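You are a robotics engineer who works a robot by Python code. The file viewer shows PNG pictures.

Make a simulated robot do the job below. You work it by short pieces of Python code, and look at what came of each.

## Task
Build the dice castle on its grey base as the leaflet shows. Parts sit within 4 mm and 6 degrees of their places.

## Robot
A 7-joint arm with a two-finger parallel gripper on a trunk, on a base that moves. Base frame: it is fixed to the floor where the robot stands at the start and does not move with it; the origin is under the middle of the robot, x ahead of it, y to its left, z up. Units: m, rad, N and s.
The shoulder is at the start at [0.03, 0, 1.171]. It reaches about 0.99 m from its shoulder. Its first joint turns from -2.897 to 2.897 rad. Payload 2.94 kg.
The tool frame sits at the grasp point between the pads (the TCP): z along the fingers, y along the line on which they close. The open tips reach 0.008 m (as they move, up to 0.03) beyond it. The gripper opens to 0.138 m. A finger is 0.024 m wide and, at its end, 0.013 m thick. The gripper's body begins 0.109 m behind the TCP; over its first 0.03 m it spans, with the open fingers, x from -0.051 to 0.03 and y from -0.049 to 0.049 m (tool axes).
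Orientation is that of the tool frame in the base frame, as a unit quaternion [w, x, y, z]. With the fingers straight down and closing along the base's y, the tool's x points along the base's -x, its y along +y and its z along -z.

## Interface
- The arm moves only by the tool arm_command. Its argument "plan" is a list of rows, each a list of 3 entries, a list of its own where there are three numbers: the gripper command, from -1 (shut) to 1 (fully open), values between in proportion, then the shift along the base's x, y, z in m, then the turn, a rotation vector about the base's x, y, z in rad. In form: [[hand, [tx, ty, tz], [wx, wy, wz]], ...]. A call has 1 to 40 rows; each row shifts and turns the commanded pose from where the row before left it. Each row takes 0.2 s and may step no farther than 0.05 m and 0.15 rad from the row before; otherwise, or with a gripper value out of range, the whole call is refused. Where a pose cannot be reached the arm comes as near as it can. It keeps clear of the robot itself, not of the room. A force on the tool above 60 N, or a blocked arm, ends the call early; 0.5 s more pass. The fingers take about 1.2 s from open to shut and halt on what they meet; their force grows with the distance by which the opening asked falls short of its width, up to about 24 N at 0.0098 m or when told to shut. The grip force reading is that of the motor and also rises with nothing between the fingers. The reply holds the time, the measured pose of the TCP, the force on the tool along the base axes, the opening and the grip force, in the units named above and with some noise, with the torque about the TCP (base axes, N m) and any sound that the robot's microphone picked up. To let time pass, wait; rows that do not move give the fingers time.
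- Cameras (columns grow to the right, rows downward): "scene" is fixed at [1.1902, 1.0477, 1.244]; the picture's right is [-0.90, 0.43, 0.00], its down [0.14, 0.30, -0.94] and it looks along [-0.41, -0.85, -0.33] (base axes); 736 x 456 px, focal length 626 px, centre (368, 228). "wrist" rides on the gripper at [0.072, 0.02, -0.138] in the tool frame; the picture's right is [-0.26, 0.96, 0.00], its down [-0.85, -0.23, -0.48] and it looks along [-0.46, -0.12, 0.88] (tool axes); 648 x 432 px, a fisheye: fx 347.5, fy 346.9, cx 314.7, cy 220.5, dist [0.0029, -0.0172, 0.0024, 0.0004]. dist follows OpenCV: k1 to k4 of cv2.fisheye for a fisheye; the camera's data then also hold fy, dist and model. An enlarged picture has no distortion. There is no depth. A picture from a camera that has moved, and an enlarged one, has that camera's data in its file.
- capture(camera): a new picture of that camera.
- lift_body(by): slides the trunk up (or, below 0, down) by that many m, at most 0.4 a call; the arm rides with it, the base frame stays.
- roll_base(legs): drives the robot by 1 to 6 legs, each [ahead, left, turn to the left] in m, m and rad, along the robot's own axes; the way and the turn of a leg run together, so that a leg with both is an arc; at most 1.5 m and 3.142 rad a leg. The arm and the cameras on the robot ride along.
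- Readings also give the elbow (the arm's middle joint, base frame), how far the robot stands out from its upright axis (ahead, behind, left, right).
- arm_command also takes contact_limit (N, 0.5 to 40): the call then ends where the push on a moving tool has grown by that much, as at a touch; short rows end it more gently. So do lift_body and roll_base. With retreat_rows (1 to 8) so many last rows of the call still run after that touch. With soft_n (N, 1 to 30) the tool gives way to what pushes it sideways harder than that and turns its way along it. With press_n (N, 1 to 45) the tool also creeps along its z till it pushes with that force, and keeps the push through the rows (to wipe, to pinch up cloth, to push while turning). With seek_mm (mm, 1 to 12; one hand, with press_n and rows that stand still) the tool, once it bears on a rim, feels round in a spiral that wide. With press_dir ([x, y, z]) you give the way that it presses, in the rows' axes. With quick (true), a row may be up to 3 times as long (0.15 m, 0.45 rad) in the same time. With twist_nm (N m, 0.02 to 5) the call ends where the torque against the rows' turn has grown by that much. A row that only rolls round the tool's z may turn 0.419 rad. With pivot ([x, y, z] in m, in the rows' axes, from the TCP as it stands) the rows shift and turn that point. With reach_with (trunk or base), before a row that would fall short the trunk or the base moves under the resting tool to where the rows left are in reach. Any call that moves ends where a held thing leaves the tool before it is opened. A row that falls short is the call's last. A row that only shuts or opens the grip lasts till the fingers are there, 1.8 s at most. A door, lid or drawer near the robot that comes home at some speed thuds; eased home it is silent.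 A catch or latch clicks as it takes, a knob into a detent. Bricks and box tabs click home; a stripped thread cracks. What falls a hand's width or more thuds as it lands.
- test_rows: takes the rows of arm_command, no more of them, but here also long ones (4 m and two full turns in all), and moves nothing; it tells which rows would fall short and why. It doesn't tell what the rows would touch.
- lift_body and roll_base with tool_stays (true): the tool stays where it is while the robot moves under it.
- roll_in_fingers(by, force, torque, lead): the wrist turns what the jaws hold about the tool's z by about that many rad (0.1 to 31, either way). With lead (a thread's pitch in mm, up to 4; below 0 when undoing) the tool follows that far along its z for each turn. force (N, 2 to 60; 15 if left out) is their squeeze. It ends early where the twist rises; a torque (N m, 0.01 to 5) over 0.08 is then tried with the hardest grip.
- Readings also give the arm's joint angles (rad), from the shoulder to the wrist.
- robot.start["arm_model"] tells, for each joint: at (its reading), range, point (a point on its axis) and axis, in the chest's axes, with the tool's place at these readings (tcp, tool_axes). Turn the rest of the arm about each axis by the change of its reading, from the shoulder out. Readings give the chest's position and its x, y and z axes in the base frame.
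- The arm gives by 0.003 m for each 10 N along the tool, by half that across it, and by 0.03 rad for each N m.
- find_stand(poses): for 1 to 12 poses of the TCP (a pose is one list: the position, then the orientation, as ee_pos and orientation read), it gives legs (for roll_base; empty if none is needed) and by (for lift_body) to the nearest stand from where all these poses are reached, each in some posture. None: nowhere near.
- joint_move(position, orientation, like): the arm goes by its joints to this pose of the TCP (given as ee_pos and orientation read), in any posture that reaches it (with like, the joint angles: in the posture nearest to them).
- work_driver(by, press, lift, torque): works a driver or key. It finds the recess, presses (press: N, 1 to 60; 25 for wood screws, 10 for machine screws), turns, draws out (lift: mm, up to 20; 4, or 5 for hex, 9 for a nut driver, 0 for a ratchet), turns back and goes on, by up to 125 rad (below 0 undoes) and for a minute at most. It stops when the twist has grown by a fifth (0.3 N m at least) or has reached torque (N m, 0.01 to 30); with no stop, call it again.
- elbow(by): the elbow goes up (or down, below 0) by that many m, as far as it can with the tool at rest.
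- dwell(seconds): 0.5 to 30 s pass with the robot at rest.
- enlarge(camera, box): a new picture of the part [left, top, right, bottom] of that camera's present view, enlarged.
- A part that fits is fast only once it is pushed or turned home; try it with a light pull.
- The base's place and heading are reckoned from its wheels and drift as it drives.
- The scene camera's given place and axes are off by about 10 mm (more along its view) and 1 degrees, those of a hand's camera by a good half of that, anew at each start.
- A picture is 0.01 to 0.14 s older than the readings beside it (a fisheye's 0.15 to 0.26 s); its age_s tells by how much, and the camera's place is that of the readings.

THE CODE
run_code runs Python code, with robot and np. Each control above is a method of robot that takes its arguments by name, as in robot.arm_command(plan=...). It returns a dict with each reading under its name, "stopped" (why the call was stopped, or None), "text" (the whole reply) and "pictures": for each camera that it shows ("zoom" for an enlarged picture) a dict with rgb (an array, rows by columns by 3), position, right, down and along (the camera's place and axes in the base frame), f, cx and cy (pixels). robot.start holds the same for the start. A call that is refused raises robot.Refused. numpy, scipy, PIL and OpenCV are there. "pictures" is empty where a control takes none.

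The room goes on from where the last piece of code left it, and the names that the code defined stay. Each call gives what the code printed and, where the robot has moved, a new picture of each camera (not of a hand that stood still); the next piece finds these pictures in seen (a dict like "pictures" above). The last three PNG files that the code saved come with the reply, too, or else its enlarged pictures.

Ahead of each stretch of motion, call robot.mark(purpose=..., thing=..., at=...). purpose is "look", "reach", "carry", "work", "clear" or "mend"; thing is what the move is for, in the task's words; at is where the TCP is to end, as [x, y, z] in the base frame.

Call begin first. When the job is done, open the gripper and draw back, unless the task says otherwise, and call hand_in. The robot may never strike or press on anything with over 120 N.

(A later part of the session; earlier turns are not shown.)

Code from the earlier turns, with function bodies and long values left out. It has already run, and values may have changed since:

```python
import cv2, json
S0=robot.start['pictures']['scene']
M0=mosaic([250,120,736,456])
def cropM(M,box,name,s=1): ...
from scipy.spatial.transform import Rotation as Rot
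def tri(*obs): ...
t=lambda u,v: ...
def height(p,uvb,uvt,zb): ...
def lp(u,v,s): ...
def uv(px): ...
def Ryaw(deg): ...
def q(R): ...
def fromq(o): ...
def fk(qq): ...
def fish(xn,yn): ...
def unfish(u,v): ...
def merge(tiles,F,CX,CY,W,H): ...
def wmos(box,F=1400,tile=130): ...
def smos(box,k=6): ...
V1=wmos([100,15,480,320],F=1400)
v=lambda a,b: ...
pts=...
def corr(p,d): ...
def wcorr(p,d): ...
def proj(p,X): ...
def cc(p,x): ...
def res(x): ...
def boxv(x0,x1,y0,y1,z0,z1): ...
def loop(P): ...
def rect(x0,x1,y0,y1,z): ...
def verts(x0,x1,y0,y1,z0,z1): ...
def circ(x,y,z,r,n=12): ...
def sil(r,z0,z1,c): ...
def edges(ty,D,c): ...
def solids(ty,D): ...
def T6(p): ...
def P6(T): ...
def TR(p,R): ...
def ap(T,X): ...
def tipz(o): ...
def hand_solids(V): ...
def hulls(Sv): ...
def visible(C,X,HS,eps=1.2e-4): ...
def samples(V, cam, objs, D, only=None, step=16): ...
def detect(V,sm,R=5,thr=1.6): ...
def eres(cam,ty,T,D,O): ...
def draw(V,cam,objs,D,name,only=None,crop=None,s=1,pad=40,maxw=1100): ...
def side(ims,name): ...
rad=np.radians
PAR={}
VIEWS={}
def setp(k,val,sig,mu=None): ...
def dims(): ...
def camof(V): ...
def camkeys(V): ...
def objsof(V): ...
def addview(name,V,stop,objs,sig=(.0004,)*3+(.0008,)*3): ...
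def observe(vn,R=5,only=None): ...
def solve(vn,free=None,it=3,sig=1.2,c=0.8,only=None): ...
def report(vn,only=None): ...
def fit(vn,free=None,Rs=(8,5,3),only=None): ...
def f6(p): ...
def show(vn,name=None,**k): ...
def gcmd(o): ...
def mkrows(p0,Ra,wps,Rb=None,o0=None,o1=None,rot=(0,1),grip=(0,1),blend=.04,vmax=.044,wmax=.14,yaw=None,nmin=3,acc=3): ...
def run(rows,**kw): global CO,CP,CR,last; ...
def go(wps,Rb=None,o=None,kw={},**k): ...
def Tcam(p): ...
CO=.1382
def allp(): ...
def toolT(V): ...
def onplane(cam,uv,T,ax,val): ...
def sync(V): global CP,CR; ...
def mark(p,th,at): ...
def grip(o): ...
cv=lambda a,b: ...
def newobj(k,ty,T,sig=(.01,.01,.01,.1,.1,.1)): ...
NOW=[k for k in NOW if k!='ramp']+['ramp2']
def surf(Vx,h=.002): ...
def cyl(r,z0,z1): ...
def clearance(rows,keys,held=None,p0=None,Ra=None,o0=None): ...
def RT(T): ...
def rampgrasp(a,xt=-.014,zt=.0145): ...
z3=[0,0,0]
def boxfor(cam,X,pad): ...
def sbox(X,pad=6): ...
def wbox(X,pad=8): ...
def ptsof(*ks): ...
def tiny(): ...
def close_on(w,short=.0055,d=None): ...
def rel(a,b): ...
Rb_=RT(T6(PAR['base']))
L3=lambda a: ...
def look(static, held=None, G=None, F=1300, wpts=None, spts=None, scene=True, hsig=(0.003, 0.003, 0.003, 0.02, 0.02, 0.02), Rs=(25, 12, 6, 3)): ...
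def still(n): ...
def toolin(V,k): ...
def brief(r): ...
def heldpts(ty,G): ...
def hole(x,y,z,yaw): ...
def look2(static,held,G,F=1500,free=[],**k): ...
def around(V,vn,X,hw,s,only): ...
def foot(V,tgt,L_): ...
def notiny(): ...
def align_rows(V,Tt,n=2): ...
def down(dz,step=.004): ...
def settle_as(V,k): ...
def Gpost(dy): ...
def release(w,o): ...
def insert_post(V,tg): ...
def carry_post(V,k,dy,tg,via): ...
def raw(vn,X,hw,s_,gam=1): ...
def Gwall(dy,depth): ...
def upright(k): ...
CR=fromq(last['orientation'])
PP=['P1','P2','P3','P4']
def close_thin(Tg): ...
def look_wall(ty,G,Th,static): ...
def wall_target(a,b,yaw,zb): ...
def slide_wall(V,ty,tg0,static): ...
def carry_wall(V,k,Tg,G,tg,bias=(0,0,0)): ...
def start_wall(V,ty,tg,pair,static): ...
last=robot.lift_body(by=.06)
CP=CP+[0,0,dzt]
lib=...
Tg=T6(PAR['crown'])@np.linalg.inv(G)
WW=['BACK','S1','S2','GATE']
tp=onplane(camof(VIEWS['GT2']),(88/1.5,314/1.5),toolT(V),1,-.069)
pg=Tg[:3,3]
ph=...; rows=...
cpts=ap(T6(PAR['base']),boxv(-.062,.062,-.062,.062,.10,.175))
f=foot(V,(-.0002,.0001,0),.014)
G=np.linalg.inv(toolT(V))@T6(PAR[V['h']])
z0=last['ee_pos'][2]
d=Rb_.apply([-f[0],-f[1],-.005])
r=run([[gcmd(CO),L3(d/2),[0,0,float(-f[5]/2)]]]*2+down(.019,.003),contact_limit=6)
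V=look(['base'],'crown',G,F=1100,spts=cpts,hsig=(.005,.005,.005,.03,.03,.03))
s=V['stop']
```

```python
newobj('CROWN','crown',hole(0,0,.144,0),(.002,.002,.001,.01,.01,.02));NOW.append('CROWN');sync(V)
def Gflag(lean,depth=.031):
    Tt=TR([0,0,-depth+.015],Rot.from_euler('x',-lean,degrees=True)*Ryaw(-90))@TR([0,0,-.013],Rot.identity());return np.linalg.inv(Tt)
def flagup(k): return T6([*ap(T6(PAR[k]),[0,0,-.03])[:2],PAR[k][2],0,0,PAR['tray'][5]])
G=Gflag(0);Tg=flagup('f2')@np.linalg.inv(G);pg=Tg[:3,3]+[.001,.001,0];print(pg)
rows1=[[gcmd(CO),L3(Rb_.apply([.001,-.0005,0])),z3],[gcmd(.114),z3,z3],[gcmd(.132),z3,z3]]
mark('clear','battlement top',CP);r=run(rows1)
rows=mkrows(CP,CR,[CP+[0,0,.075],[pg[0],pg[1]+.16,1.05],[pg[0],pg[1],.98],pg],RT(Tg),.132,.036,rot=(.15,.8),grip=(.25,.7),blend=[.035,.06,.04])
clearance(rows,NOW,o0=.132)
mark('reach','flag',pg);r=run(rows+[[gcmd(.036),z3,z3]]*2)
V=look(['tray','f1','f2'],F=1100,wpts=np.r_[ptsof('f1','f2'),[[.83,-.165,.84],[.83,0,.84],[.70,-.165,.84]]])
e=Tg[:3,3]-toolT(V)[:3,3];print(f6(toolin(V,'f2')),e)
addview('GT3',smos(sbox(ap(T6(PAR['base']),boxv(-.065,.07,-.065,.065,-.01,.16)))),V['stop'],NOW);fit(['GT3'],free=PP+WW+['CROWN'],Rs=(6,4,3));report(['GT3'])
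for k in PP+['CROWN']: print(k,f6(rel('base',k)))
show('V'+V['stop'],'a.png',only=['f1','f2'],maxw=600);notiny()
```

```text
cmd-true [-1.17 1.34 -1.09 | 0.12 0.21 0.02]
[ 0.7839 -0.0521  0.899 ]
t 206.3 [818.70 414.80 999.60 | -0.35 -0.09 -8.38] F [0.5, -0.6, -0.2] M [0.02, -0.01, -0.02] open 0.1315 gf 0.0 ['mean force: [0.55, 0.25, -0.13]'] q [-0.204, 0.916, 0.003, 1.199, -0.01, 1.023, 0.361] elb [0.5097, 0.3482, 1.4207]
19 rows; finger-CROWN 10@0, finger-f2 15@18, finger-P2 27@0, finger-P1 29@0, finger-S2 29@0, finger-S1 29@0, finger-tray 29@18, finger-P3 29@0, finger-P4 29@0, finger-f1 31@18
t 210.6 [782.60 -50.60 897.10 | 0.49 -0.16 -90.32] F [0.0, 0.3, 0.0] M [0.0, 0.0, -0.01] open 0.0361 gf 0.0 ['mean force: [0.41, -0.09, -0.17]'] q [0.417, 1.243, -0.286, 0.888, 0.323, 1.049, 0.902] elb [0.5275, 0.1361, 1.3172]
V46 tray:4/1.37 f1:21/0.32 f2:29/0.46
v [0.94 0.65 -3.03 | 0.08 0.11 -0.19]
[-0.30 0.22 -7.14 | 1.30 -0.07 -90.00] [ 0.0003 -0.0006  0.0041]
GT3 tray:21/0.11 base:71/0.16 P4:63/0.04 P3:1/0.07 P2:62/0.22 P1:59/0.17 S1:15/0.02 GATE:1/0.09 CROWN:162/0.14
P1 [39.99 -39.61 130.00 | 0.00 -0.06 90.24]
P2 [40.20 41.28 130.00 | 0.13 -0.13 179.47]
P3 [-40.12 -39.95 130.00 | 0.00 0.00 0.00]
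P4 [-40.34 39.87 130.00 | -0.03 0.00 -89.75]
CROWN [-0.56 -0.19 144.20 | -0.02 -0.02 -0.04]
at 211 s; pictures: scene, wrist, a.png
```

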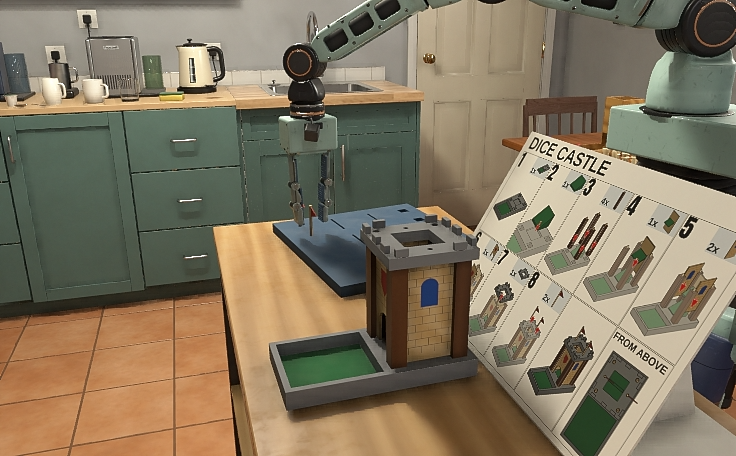

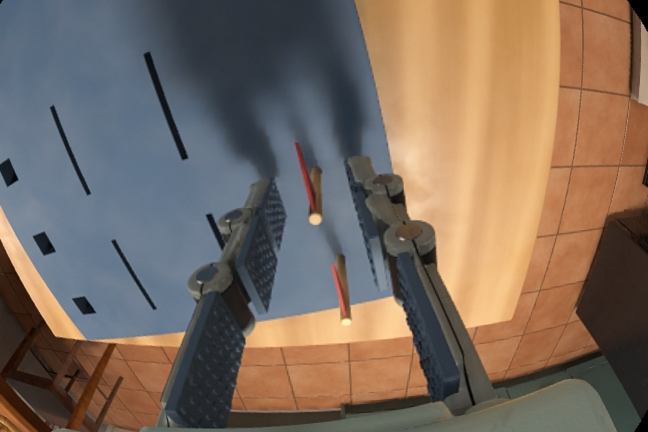

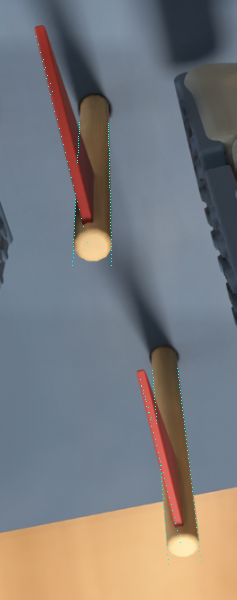

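```python
old="        r=D['fp'];E=sil(r,-.002,-D['fl']+.003,c)+[[(0,r+.001,-D['f1']),(0,D['fy'],-D['f1'])],[(0,r,-D['f0']),(0,D['fy'],-D['f1'])]]"
new="""        r=D['fp'];E=sil(r,-.002,-D['fl']+.002,c)+circ(0,0,0,r-.0002,8)
        a0=np.arctan2(c[1],c[0]);rr=(r-.0002)/np.cos(np.pi/8);Pb=[(rr*np.cos(a0+k),rr*np.sin(a0+k),-D['fl']) for k in np.array([-3,-1,1,3])*np.pi/8];E+=[[Pb[i],Pb[i+1]] for i in range(3)]
        for x in(-.0008,.0008): E+=[[(x,r+.001,-D['f1']),(x,D['fy'],-D['f1'])],[(x,r,-D['f0']),(x,D['fy'],-D['f1'])]]"""
assert old in lib;lib=lib.replace(old,new)
old="[boxv(-.002,.002,-.002,.002,-D['fl'],0),np.array([[x,y,z] for x in(-.0004,.0004) for y,z in[(0,-.003),(0,-.017),(.028,-.017)]])]"
new="[cyl(.0029,-D['fl']+.0004,-.0001),np.array([[x,y,z] for x in(-.0008,.0008) for y,z in[(.003,-D['f0']),(.003,-D['f1']),(D['fy'],-D['f1'])]])]"
assert old in lib;lib=lib.replace(old,new);exec(lib)
for Vv in VIEWS.values():
    for k in('f1','f2'): Vv['obs'].pop(k,None)
for k in('f1','f2'):
    X_,e=tri(*[(camof(p),u) for p,u in pts[k]]);print(X_,e);setp(k,np.r_[X_,0,0,rad(-.3)],np.array([.002,.002,.002,.004,.004,.03]))
T=T6(PAR['f2']);m0=camof(M0);pp=[onplane(m0,t(*u),T,0,.0008) for u in[(265,422),(266,479),(297,477)]];print(pp)
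setp('d:f0',.0015,.002);setp('d:f1',.02,.003);setp('d:fy',.032,.002)
print(tri((m0,t(298,477)),(camof(V1),v(871,1079)))[0]-PAR['f2'][:3])
cropM(M0,[270,440,420,720],'a.png',3)
```

```text
[ 0.7825 -0.1176  0.901 ] [0.0001, 0.0001]
[ 0.7826 -0.0524  0.9008] [0.0002, 0.0002]
[array([ 0.0008,  0.0033, -0.0015]), array([ 0.0008,  0.0023, -0.021 ]), array([ 0.0008,  0.0308, -0.0122])]
[ 0.0006  0.0308 -0.0123]
at 211 s; pictures: a.png
```

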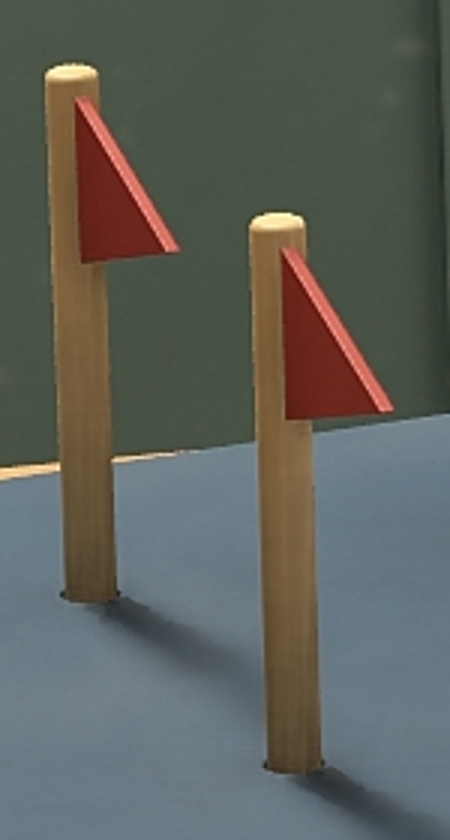

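```python
lib=lib.replace("[(x,r+.001,-D['f1']),(x,D['fy'],-D['f1'])]","[(x,r,D['f0']-2*D['f1']),(x,D['fy'],-D['f1'])]").replace("(.003,-D['f1']),(D['fy']","(.003,D['f0']-2*D['f1']),(D['fy']");exec(lib)
setp('d:f0',.002,.0005);setp('d:f1',.012,.0005);setp('d:fy',.031,.0005);setp('d:fl',.076,.003)
vn='V'+V['stop'];vs=['M0','V1','V39','G3',vn]
fit(vs,free=['f1','f2','d:f0','d:f1','d:fy','v:'+V['stop']],Rs=(6,4,3),only=['f1','f2','tray']);report(vs,only=['f1','f2'])
print(f6(PAR['f1']),f6(PAR['f2']),[PAR['d:'+k] for k in('f0','f1','fy')],f6(PAR['v:'+V['stop']]))
Tg=flagup('f2')@np.linalg.inv(G);e=Tg[:3,3]-toolT(V)[:3,3];print(e)
def fhole(y,z): return T6(PAR['CROWN'])@T6([0,y,z,0,0,0])
def ffoot(V,y):
    p=P6(np.linalg.inv(T6(PAR['CROWN']))@T6(PAR[V['h']])@T6([0,0,-PAR['d:fl'][0],0,0,0]));p[1]-=y;return p
def look_flag(G,y,free=[]):
    fp=np.r_[ap(T6(PAR['CROWN']),boxv(-.058,.058,-.058,.058,-.014,.008)),ap(fhole(y,0),boxv(-.005,.005,-.005,.033,.05,.088))]
    V=look2(['CROWN'],'flag',G,F=1600,free=free,wpts=fp,spts=fp,hsig=(.002,.002,.002,.02,.02,.05));s=V['stop'];f=ffoot(V,y);print('foot',f6(f),PAR['d:fl'])
    X_=fhole(y,.003)[:3,3];o=['CROWN',V['h']]
    side([around(V,'V'+s,X_,(70,80),3,o),around(V,'G'+s,X_,(50,60),4,o),show('V'+s,only=[V['h']],maxw=480),show('G'+s,only=[V['h']],maxw=480)],'a.png');notiny();return V,f
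def carry_flag(V,k,Tg,G,y):
    sync(V);pg=Tg[:3,3];Th=fhole(y,PAR['d:fl'][0]+.009)@np.linalg.inv(G);ph=Th[:3,3]+[-.001,-.001,0]
    rows=mkrows(pg,CR,[pg+[0,0,.10],[ph[0]-.015,.29,ph[2]+.04],ph+[0,0,.04],ph],RT(Th),0,rot=(.15,.8),blend=[.05,.06,.03]) if y<0 else \
         mkrows(pg,CR,[pg+[0,0,.10],[ph[0]-.02,.27,ph[2]+.085],ph+[0,0,.085],ph],RT(Th),0,rot=(.15,.8),blend=[.05,.06,.035])
    NOW.remove(k);clearance(rows,NOW,heldpts('flag',G),p0=pg,o0=.006);tr=robot.test_rows(plan=rows)
    if 'every row' not in tr['text']: print(tr['text']);return V,None
    r=close_on(.006,.006,pg-CP) if False else close_thin(TR(pg,CR))
    if not(.004<r['opening']<.008): return V,None
    mark('carry','flag',ph-[0,0,.022]);r=run(rows+still(2))
    return look_flag(G,y,['d:fl'] if y<0 else [])
if np.abs(e).max()<.005: V,f=carry_flag(V,'f2',Tg,G,-.04)
```

```text
M0 f1:30/0.23 f2:30/0.32
V1 f1:27/0.20 f2:29/0.34
V39 f1:33/0.35 f2:39/0.76
G3 f1:30/0.19 f2:30/0.32
V46 f1:28/0.44 f2:33/1.61
[782.73 -117.94 900.76 | -0.28 0.02 -0.11] [782.95 -52.84 900.91 | -0.27 -0.02 0.30] [array([0.0019]), array([0.0117]), array([0.0313])] [1.09 1.32 -2.56 | 0.07 0.10 -0.21]
[ 0.0002 -0.0011  0.0025]
cmd-true [1.12 -0.22 3.66 | -0.43 0.01 0.32]
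16 rows; held-tray 0@0, held-table 8@0, held-CROWN 9@15, finger-f1 22@0, held-S2 25@15, held-f1 31@0, finger-tray 33@0, held-P3 33@15, held-P1 36@15
t 211.5 [783.70 -51.60 902.20 | 0.40 -0.24 -90.32] F [0.1, -0.3, -0.3] M [0.01, 0.01, 0.01] open 0.006 gf 22.7 [] q [0.419, 1.239, -0.286, 0.883, 0.321, 1.056, 0.902] elb [0.5249, 0.1344, 1.3183]
t 215.2 [812.80 375.70 1075.20 | -0.36 -0.46 -97.95] F [-0.1, -0.1, 0.3] M [0.01, -0.06, -0.02] open 0.006 gf 23.2 ['mean force: [-0.09, 0.02, -0.52]'] q [-0.335, 0.805, -0.335, 1.225, 0.257, 1.147, 1.703] elb [0.4768, 0.3698, 1.4555]
V47 CROWN:200/0.28 h47:35/0.23
G47 CROWN:162/0.14 h47:24/0.37
v [1.21 -0.18 -0.92 | -0.04 -0.06 -0.07]
V47 CROWN:200/0.30 h47:31/0.27
G47 CROWN:162/0.14 h47:32/0.28
foot [-0.08 -2.64 7.27 | -1.59 -0.36 0.46] [0.0771]
at 215 s; pictures: scene, wrist, a.png
```

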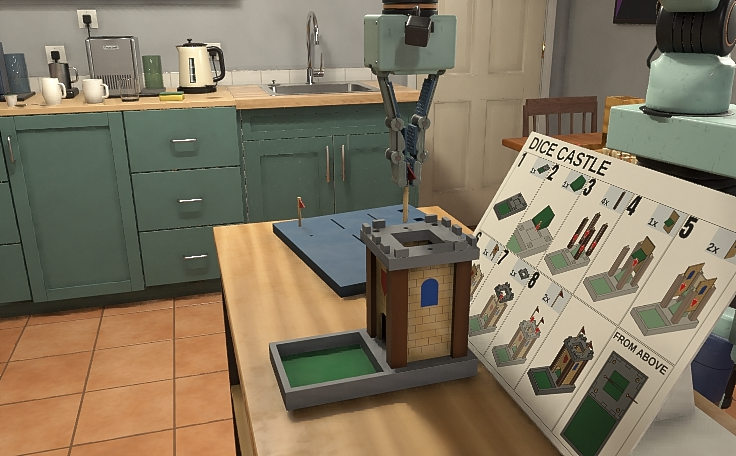

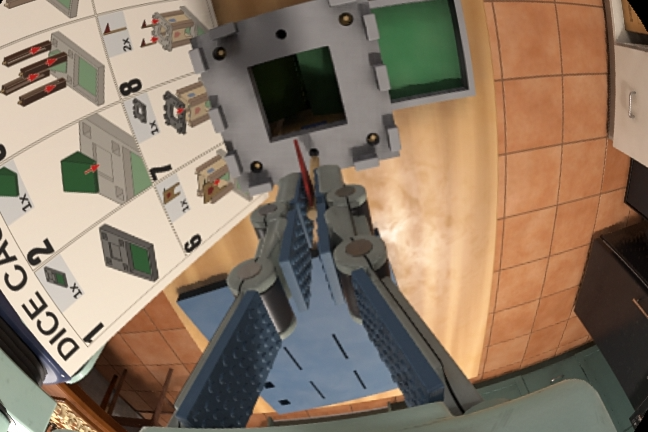

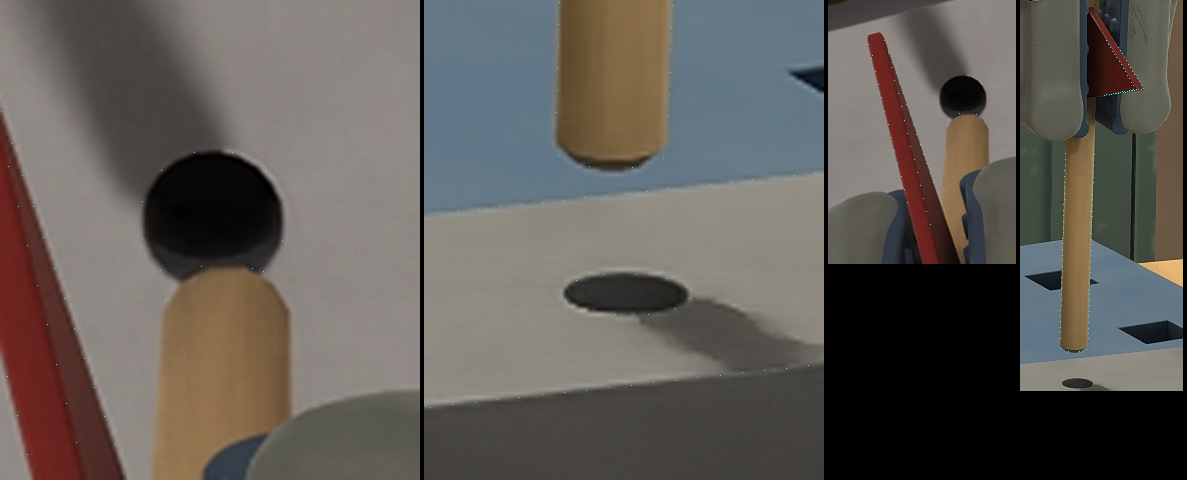

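```python
FL=PAR['d:fl'][0]
G=np.linalg.inv(toolT(V))@T6(PAR[V['h']]);z0=last['ee_pos'][2]
r=run(align_rows(V,fhole(-.04,FL+.003),3)+down(.006,.002)+down(.015,.003),contact_limit=4);print('sank',z0-r['ee_pos'][2])
V,f=look_flag(G,-.04)
```

```text
cmd-true [0.24 1.91 -2.59 | 0.38 0.29 -0.60]
align [0.61 0.42 -4.30 | 1.62 0.11 -0.46]
t 217.9 [813.10 374.80 1057.10 | 1.27 -0.42 -98.44] F [0.2, 0.3, 0.6] M [0.01, 0.01, 0.01] open 0.006 gf 23.3 ["stopped in row 11: the force on the tool changed by as much as was asked; the commanded pose now lies on the row's line, as far along as the tool got"] q [-0.316, 0.822, -0.318, 1.248, 0.283, 1.107, 1.686] elb [0.4842, 0.367, 1.4517]
sank 0.018100000000000005
V48 CROWN:190/0.29 h48:33/0.32
G48 CROWN:156/0.20 h48:24/0.28
v [0.89 -0.68 -1.18 | -0.08 -0.09 -0.03]
foot [-0.21 0.05 -10.17 | -0.29 -0.01 -0.05] [0.0771]
at 218 s; pictures: scene, wrist, a.png
```

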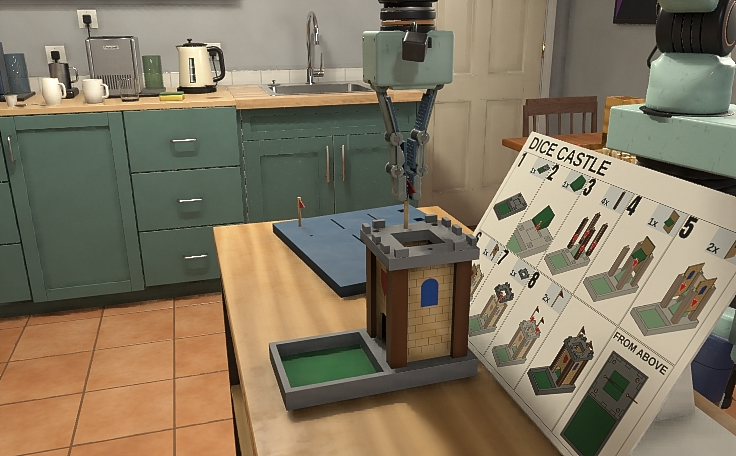

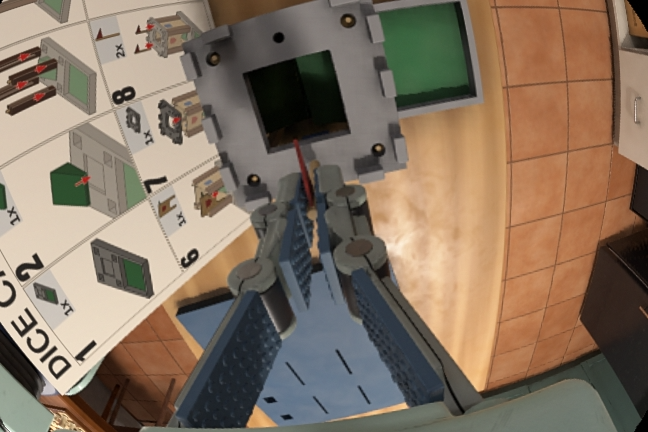

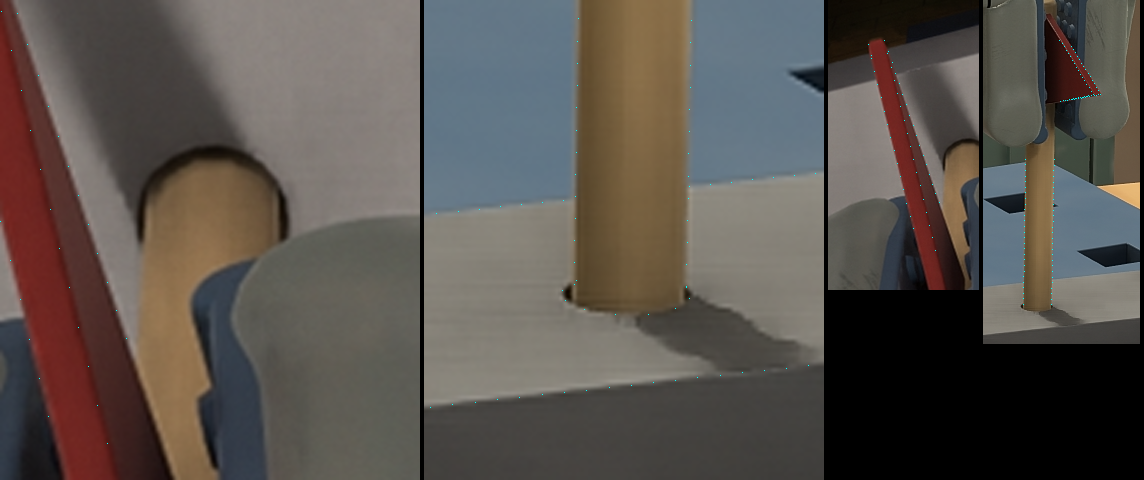

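```python
settle_as(V,'F2');sync(V)
G=Gflag(12,.030);Tg=flagup('f1')@np.linalg.inv(G);pg=Tg[:3,3]+[.001,.001,.001];print(pg)
rows=mkrows(CP,CR,[CP+[0,0,.07],[pg[0],.20,1.10],[pg[0],pg[1],.99],pg],RT(Tg),.032,rot=(.15,.8),blend=[.035,.06,.045])
clearance(rows,NOW,o0=.032);tr=robot.test_rows(plan=rows);print(tr['text'])
if 'every row' in tr['text']:
    mark('clear','flag',CP);r=run([[gcmd(.014),z3,z3],[gcmd(.032),z3,z3]])
    mark('reach','flag',pg);r=run(rows+still(2))
    V=look(['tray','f1'],F=1100,wpts=np.r_[ptsof('f1'),[[.83,-.165,.84],[.83,0,.84],[.70,-.165,.84]]])
    e=Tg[:3,3]-toolT(V)[:3,3];print(f6(toolin(V,'f1')),e)
    addview('GT4',smos(sbox(ptsof('CROWN','F2'))),V['stop'],NOW);fit(['GT4'],free=['F2','CROWN'],Rs=(14,8,4,3));report(['GT4'])
    for k in['F2','CROWN']: print(k,f6(rel('base',k)))
    side([show('V'+V['stop'],only=['f1'],maxw=500),show('GT4',only=['F2','CROWN'])],'a.png');notiny()
```

```text
cmd-true [1.18 2.57 1.12 | 0.05 -0.11 -0.20]
[ 0.7837 -0.1144  0.8995]
18 rows; finger-f1 12@17, finger-F2 13@0, finger-tray 28@17, finger-CROWN 29@0, finger-P3 40@0, finger-P1 40@0
every row is in reach
t 219.2 [813.00 374.80 1057.00 | 1.36 -0.34 -98.44] F [1.0, -0.2, 0.0] M [-0.02, 0.02, -0.02] open 0.032 gf 0.1 ['mean force: [-0.09, 0.11, 0.27]'] q [-0.316, 0.82, -0.318, 1.248, 0.283, 1.107, 1.686] elb [0.4842, 0.367, 1.4517]
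t 223.3 [785.30 -111.60 900.20 | -11.93 0.30 -90.57] F [0.2, -0.6, -0.6] M [0.01, -0.01, 0.02] open 0.032 gf 0.1 ['mean force: [-0.49, 0.04, 0.01]'] q [0.391, 1.278, -0.363, 0.846, 0.195, 0.953, 0.991] elb [0.5292, 0.1434, 1.3083]
V49 tray:2/0.46 f1:57/0.36
v [-0.19 0.17 -0.27 | 0.07 0.09 0.01]
[0.50 4.48 -0.09 | -11.56 0.49 -90.42] [-0.0005 -0.0019 -0.0022]
GT4 tray:14/0.13 P4:7/0.32 P2:3/0.38 P1:17/0.18 CROWN:155/0.15 F2:47/0.37
F2 [-1.93 -39.02 210.23 | -0.89 -0.70 -0.62]
CROWN [-0.54 -0.23 144.19 | -0.01 -0.02 -0.06]
at 223 s; pictures: scene, wrist, a.png
```

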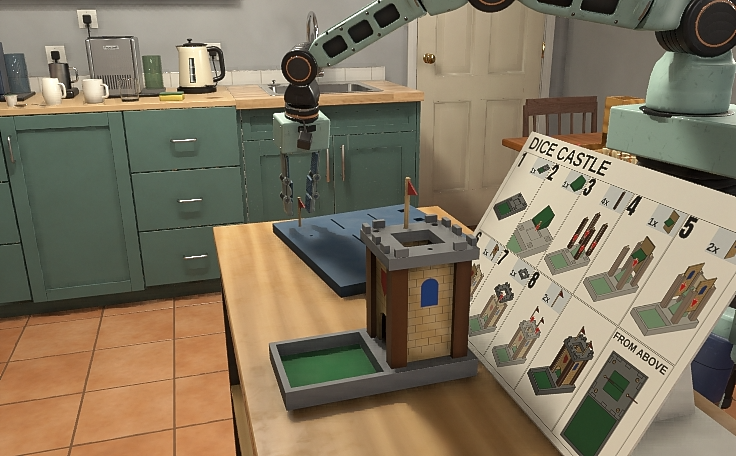

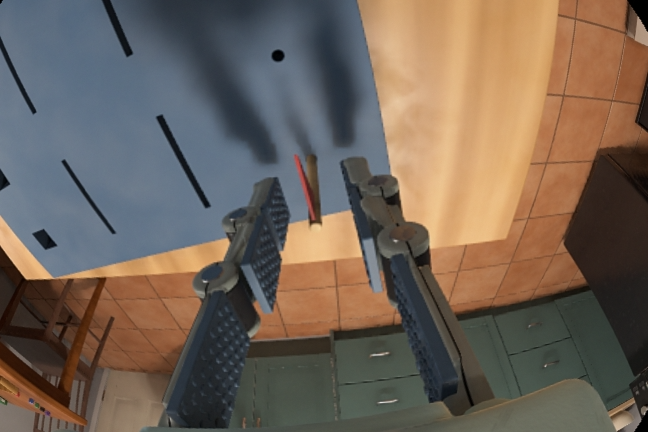

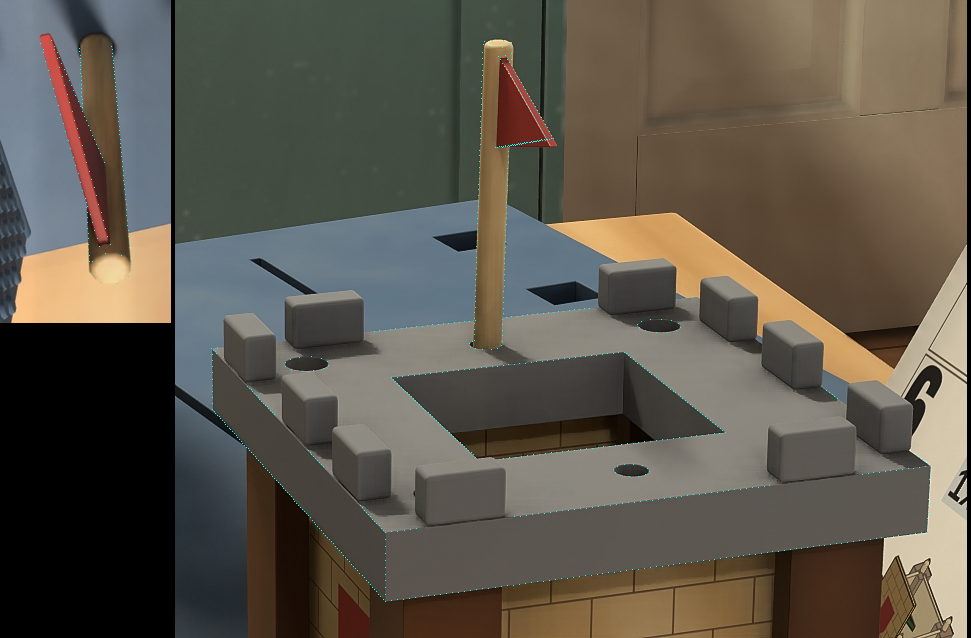

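```python
V,f=carry_flag(V,'f1',Tg,G,.04)
```

```text
cmd-true [0.49 -0.93 -1.18 | -0.15 -0.42 0.33]
21 rows; held-tray 1@0, held-table 6@0, held-CROWN 9@20, held-S1 25@20, held-F2 28@15, finger-tray 31@0, finger-F2 32@20, held-P4 34@20, held-P2 35@20
t 224.5 [784.70 -113.90 896.40 | -11.93 0.30 -90.57] F [0.1, -0.6, 0.6] M [-0.03, -0.02, -0.01] open 0.006 gf 22.8 [] q [0.396, 1.286, -0.361, 0.836, 0.195, 0.955, 0.988] elb [0.5297, 0.1406, 1.3028]
t 229.2 [825.30 458.70 1071.80 | -11.95 1.35 -98.24] F [-0.2, -0.4, 0.1] M [0.02, -0.03, -0.02] open 0.006 gf 23.0 ['mean force: [0.21, -0.11, 0.03]'] q [-0.517, 1.011, -0.407, 0.876, 0.15, 1.379, 1.958] elb [0.4956, 0.4348, 1.3941]
V50 CROWN:109/0.24 h50:39/0.31
G50 CROWN:148/0.15 h50:30/0.38
v [-0.57 -0.50 -1.16 | -0.07 0.04 -0.01]
foot [0.38 -1.19 8.68 | -1.27 -0.46 0.90] [0.0771]
at 229 s; pictures: scene, wrist, a.png
```

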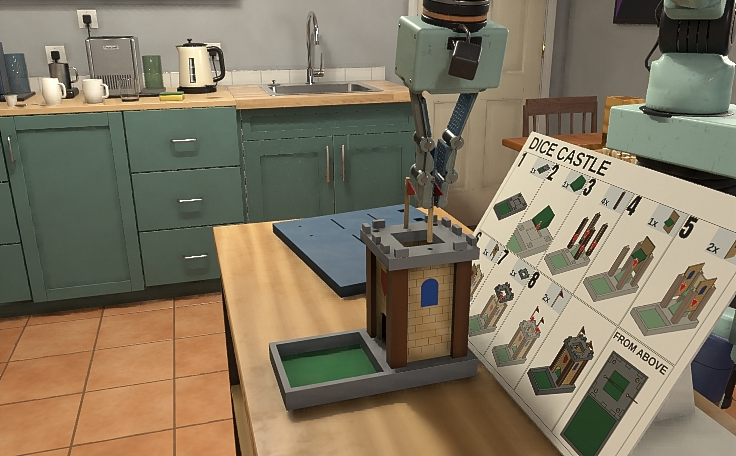

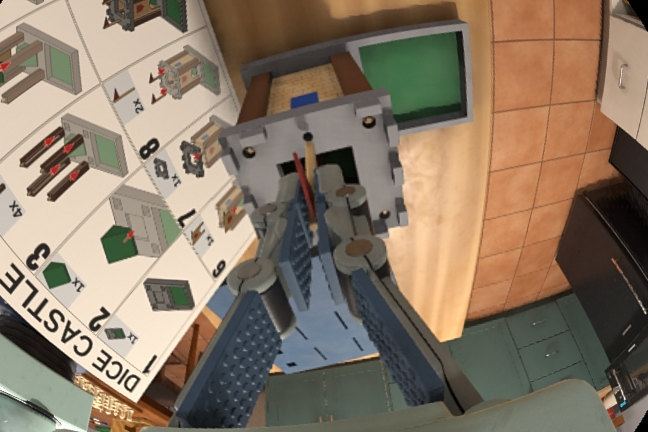

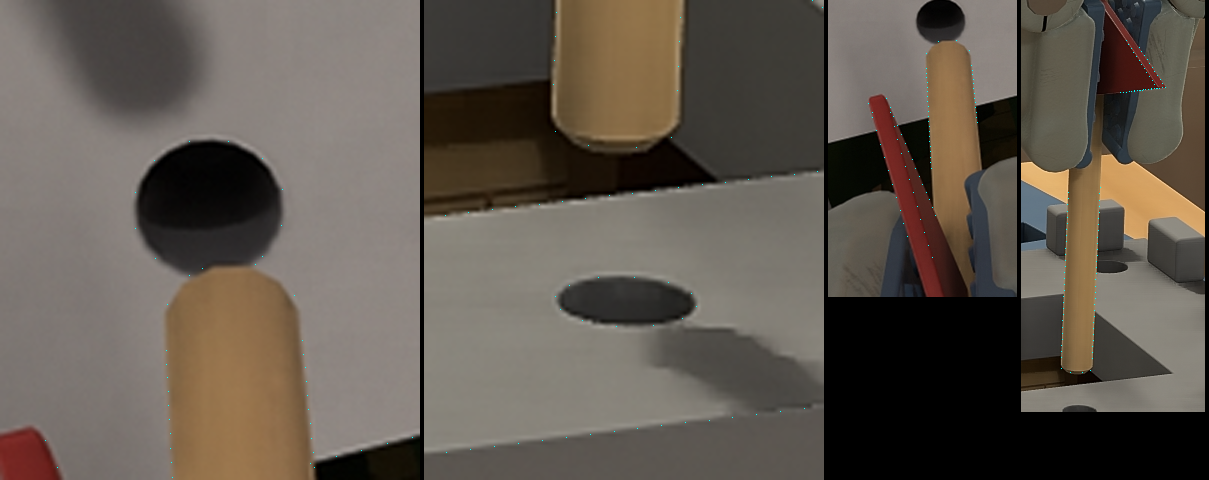

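```python
G=np.linalg.inv(toolT(V))@T6(PAR[V['h']]);z0=last['ee_pos'][2]
r=run(align_rows(V,fhole(.04,FL+.003),3)+down(.006,.002)+down(.012,.003),contact_limit=4);print('sank',z0-r['ee_pos'][2])
V,f=look_flag(G,.04)
```

```text
cmd-true [-0.49 0.18 1.34 | 0.27 0.32 -0.33]
align [0.16 -0.48 -5.64 | 1.33 0.26 -0.90]
t 231.8 [827.10 456.50 1052.20 | -10.67 1.91 -99.12] F [0.9, 0.0, 1.4] M [0.01, 0.0, -0.01] open 0.006 gf 23.2 ["stopped in row 10: the force on the tool changed by as much as was asked; the commanded pose now lies on the row's line, as far along as the tool got"] q [-0.501, 1.03, -0.394, 0.892, 0.171, 1.346, 1.962] elb [0.4977, 0.4334, 1.3907]
sank 0.019600000000000062
V51 CROWN:81/0.40 h51:33/0.30
G51 CROWN:129/0.85 h51:22/0.23
v [0.89 -0.31 -2.24 | -0.06 -0.06 0.04]
foot [0.28 -0.64 -10.24 | -0.02 0.24 -0.22] [0.0771]
at 232 s; pictures: scene, wrist, a.png
```

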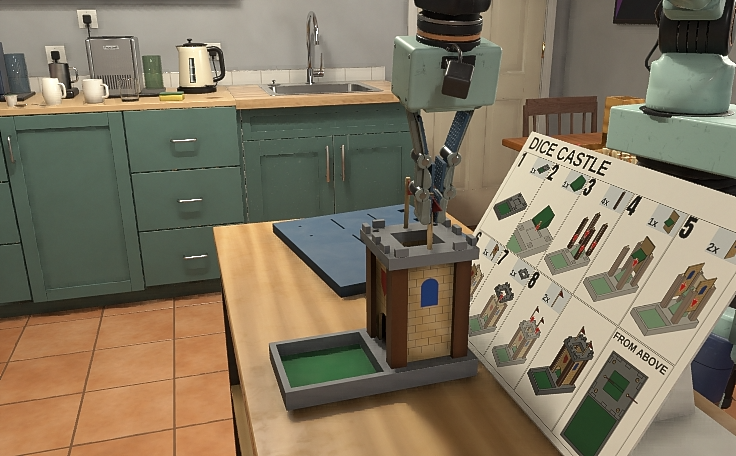

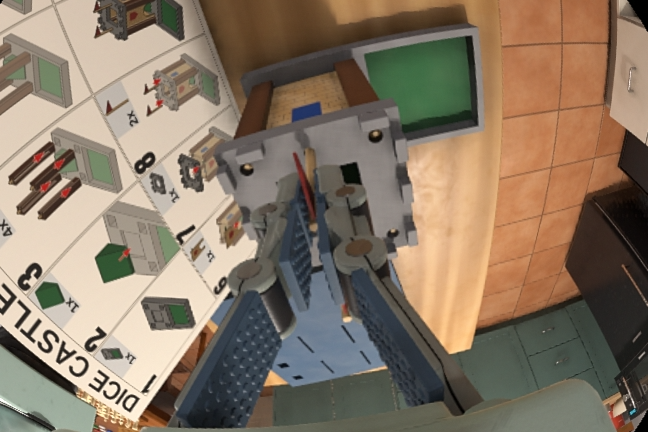

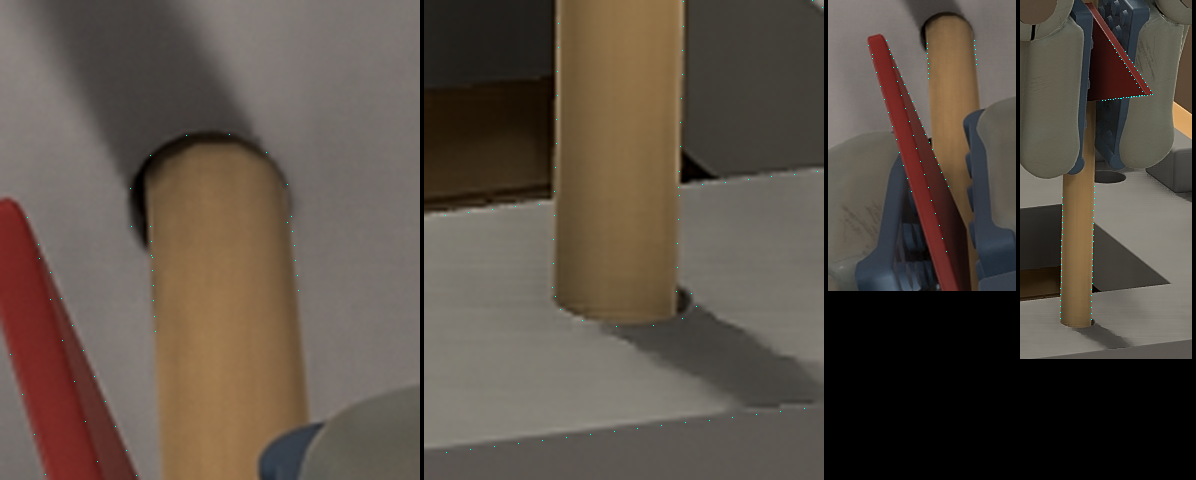

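```python
settle_as(V,'F1');sync(V)
pe=np.array([.775,.40,1.17])
rows=mkrows(CP,CR,[CP+[0,0,.085],pe],Ryaw(-98),.032,.1382,rot=(.4,1),grip=(.45,1),blend=.03,vmax=.03)
clearance(rows,NOW,o0=.032)
mark('clear','flag',pe);r=run([[gcmd(.014),z3,z3],[gcmd(.032),z3,z3]]+rows+[[1,z3,z3]]*2)
V=look(['CROWN','base'],F=1600,wpts=ptsof('CROWN','F1','F2','base'));s=V['stop']
addview('GF',smos(sbox(ptsof('CROWN','F1','F2','base'))),s,NOW)
for k in('F1','F2'): setp(k,PAR[k],np.array([.005,.005,.003,.08,.08,.15]))
sd=fit(['V'+s,'GF'],free=['F1','F2'],Rs=(25,14,8),only=['F1','F2'])
sd=fit(['V'+s,'GF'],free=['v:'+s,'F1','F2','CROWN']+PP+WW,Rs=(6,4,3));report(['V'+s,'GF'])
for k in['F1','F2','CROWN']+PP: print(k,f6(rel('base',k)),f6(sd[k]) if k[0]=='F' else '')
side([show('V'+s,only=['F1','F2','CROWN'],maxw=900),show('GF',only=['F1','F2','CROWN','base'],maxw=1000)],'a.png');notiny()
```

```text
cmd-true [2.10 2.23 0.28 | 0.02 -0.09 0.00]
9 rows; finger-F1 13@2, finger-CROWN 23@0, finger-P2 33@0, finger-P4 34@0, finger-F2 34@1
t 235.1 [774.70 402.20 1169.40 | 0.14 -0.33 -98.19] F [0.4, 0.4, 0.1] M [0.02, -0.01, -0.03] open 0.1376 gf 0.1 ['mean force: [0.23, -0.2, -0.26]'] q [-0.424, 0.627, -0.375, 1.26, 0.225, 1.29, 1.77] elb [0.4277, 0.3763, 1.5045]
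V52 base:107/0.34 CROWN:170/0.24
v [-0.46 -0.30 -1.63 | -0.01 -0.27 0.06]
V52 base:107/0.37 S2:1/0.11 CROWN:170/0.19 F2:44/0.19 F1:33/1.42
GF tray:60/0.20 base:166/0.11 P4:63/0.05 P3:1/0.03 P2:62/0.21 P1:55/0.10 S1:15/0.02 GATE:1/0.08 CROWN:138/0.16 F2:50/0.25 F1:49/0.52
F1 [-1.22 44.40 211.11 | -3.45 -0.81 -3.56] [0.17 0.26 0.13 | 0.26 0.20 0.23]
F2 [-0.90 -35.56 211.12 | -3.34 -0.16 0.20] [0.15 0.27 0.13 | 0.31 0.16 0.18]
CROWN [-0.39 -0.05 144.29 | -0.00 -0.03 -0.04] 
P1 [39.95 -39.85 130.00 | -0.01 -0.05 90.17] 
P2 [40.33 41.46 130.00 | 0.14 -0.11 179.44] 
P3 [-40.34 -39.85 130.00 | 0.00 0.00 0.01] 
P4 [-40.44 39.87 130.00 | -0.04 -0.03 -89.72]
at 235 s; pictures: scene, wrist, a.png
```

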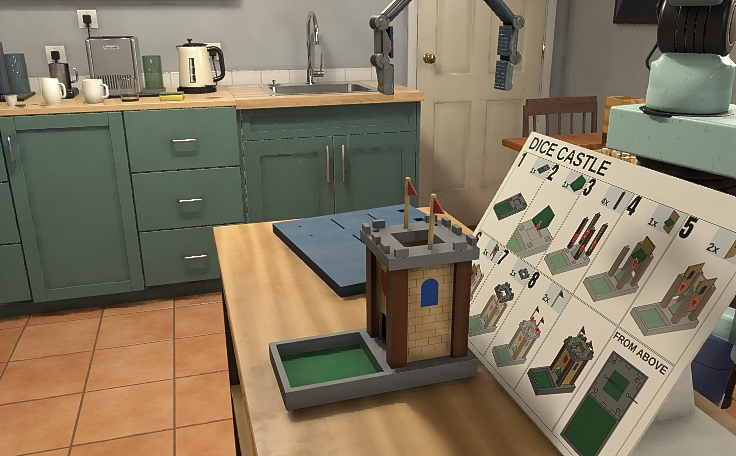

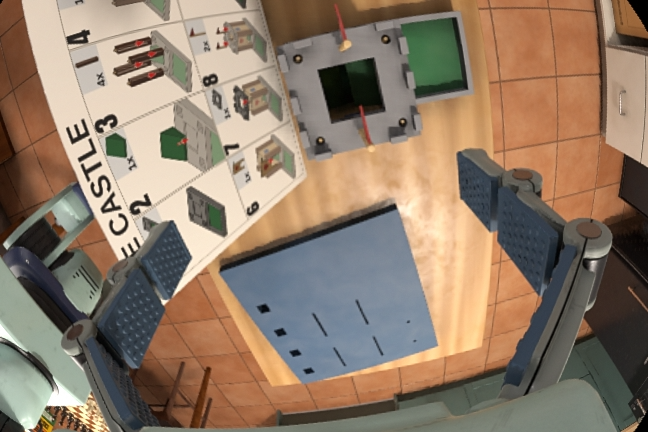

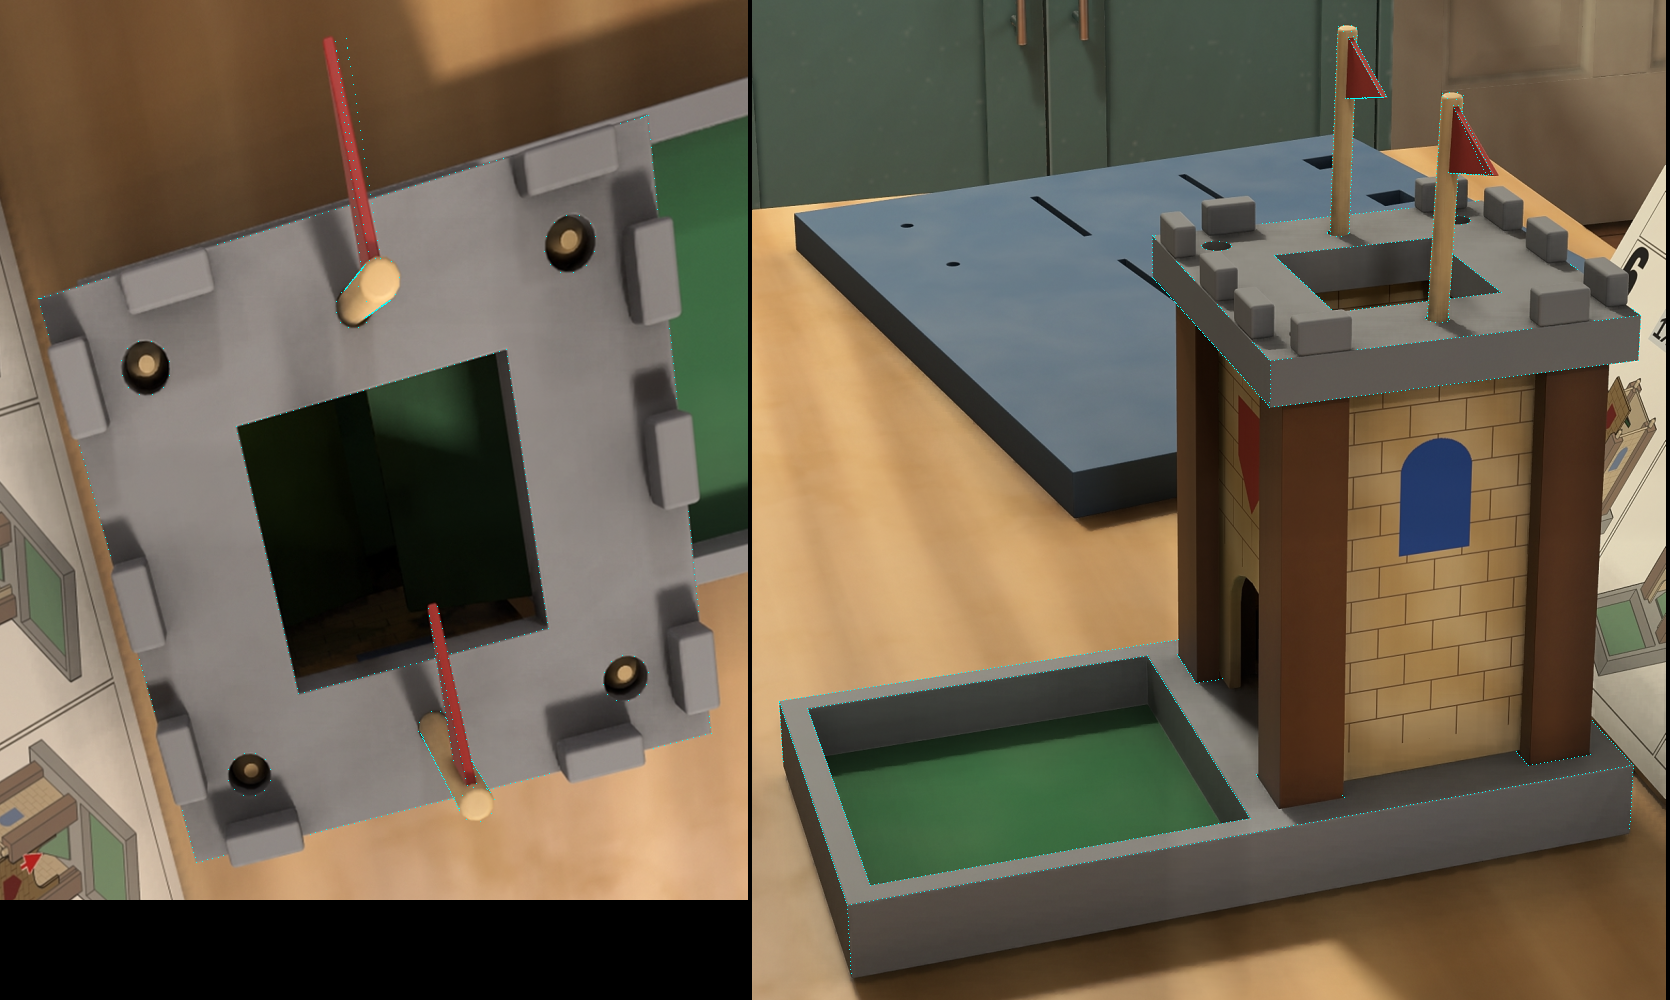

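```python
p=PAR['F1'].copy();p[5]=PAR['base'][5];setp('F1',p,np.array([.005,.005,.003,.08,.08,.15]))
fit(['V'+s,'GF'],free=['F1'],Rs=(5,3,3),only=['F1']);report(['V'+s,'GF'],only=['F1'])
for k,y in(('F1',.04),('F2',-.04)):
    T=np.linalg.inv(hole(0,y,0,0))@T6(PAR[k]);print(k,'middle',ap(T,[0,0,-FL/2])*1000,'foot',ap(T,[0,0,-FL])*1000,'angle',np.degrees(RT(T).magnitude()),f6(P6(T)))
for k in('f1','f2'): p=PAR[k].copy();p[3]=-.03;setp(k,p,np.array([.003,.003,.003,.1,.1,.1]))
fit(['M0','V1','V39','G3'],free=['f1','f2'],Rs=(6,4,3),only=['f1','f2']);report(['M0','V1','V39'],only=['f1','f2']);print('in tray',f6(PAR['f1']),f6(PAR['f2']))
a=cv2.cvtColor(S0['rgb'],cv2.COLOR_RGB2GRAY).astype(np.float32);b=cv2.cvtColor(seen['scene']['rgb'],cv2.COLOR_RGB2GRAY).astype(np.float32)
print('leaflet shift px',cv2.phaseCorrelate(a[200:400,520:660].copy(),b[200:400,520:660].copy()))
```

```text
V52 F1:52/0.15
GF F1:53/0.43
F1 middle [ -0.6307   2.0961 172.6341] foot [ -0.2538  -0.2737 134.1601] angle 3.5689141776700866 [-1.01 4.47 211.11 | -3.52 -0.56 -0.01]
F2 middle [ -0.7969   2.1936 172.6362] foot [ -0.6924  -0.0505 134.153 ] angle 3.3467483065017123 [-0.90 4.44 211.12 | -3.34 -0.16 0.20]
M0 f1:28/0.21 f2:28/0.23
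V1 f1:27/0.26 f2:29/0.40
V39 f1:33/0.13 f2:39/0.18
in tray [782.66 -117.65 900.94 | -1.00 0.01 -0.32] [782.92 -52.57 900.93 | -0.95 0.03 -0.49]
leaflet shift px ((-0.0217373083934973, -0.001460925878760122), 0.9775207995706134)
at 235 s; pictures: none, as the robot has not moved
```

Request:
hand_in()

```text
Handed in.
```

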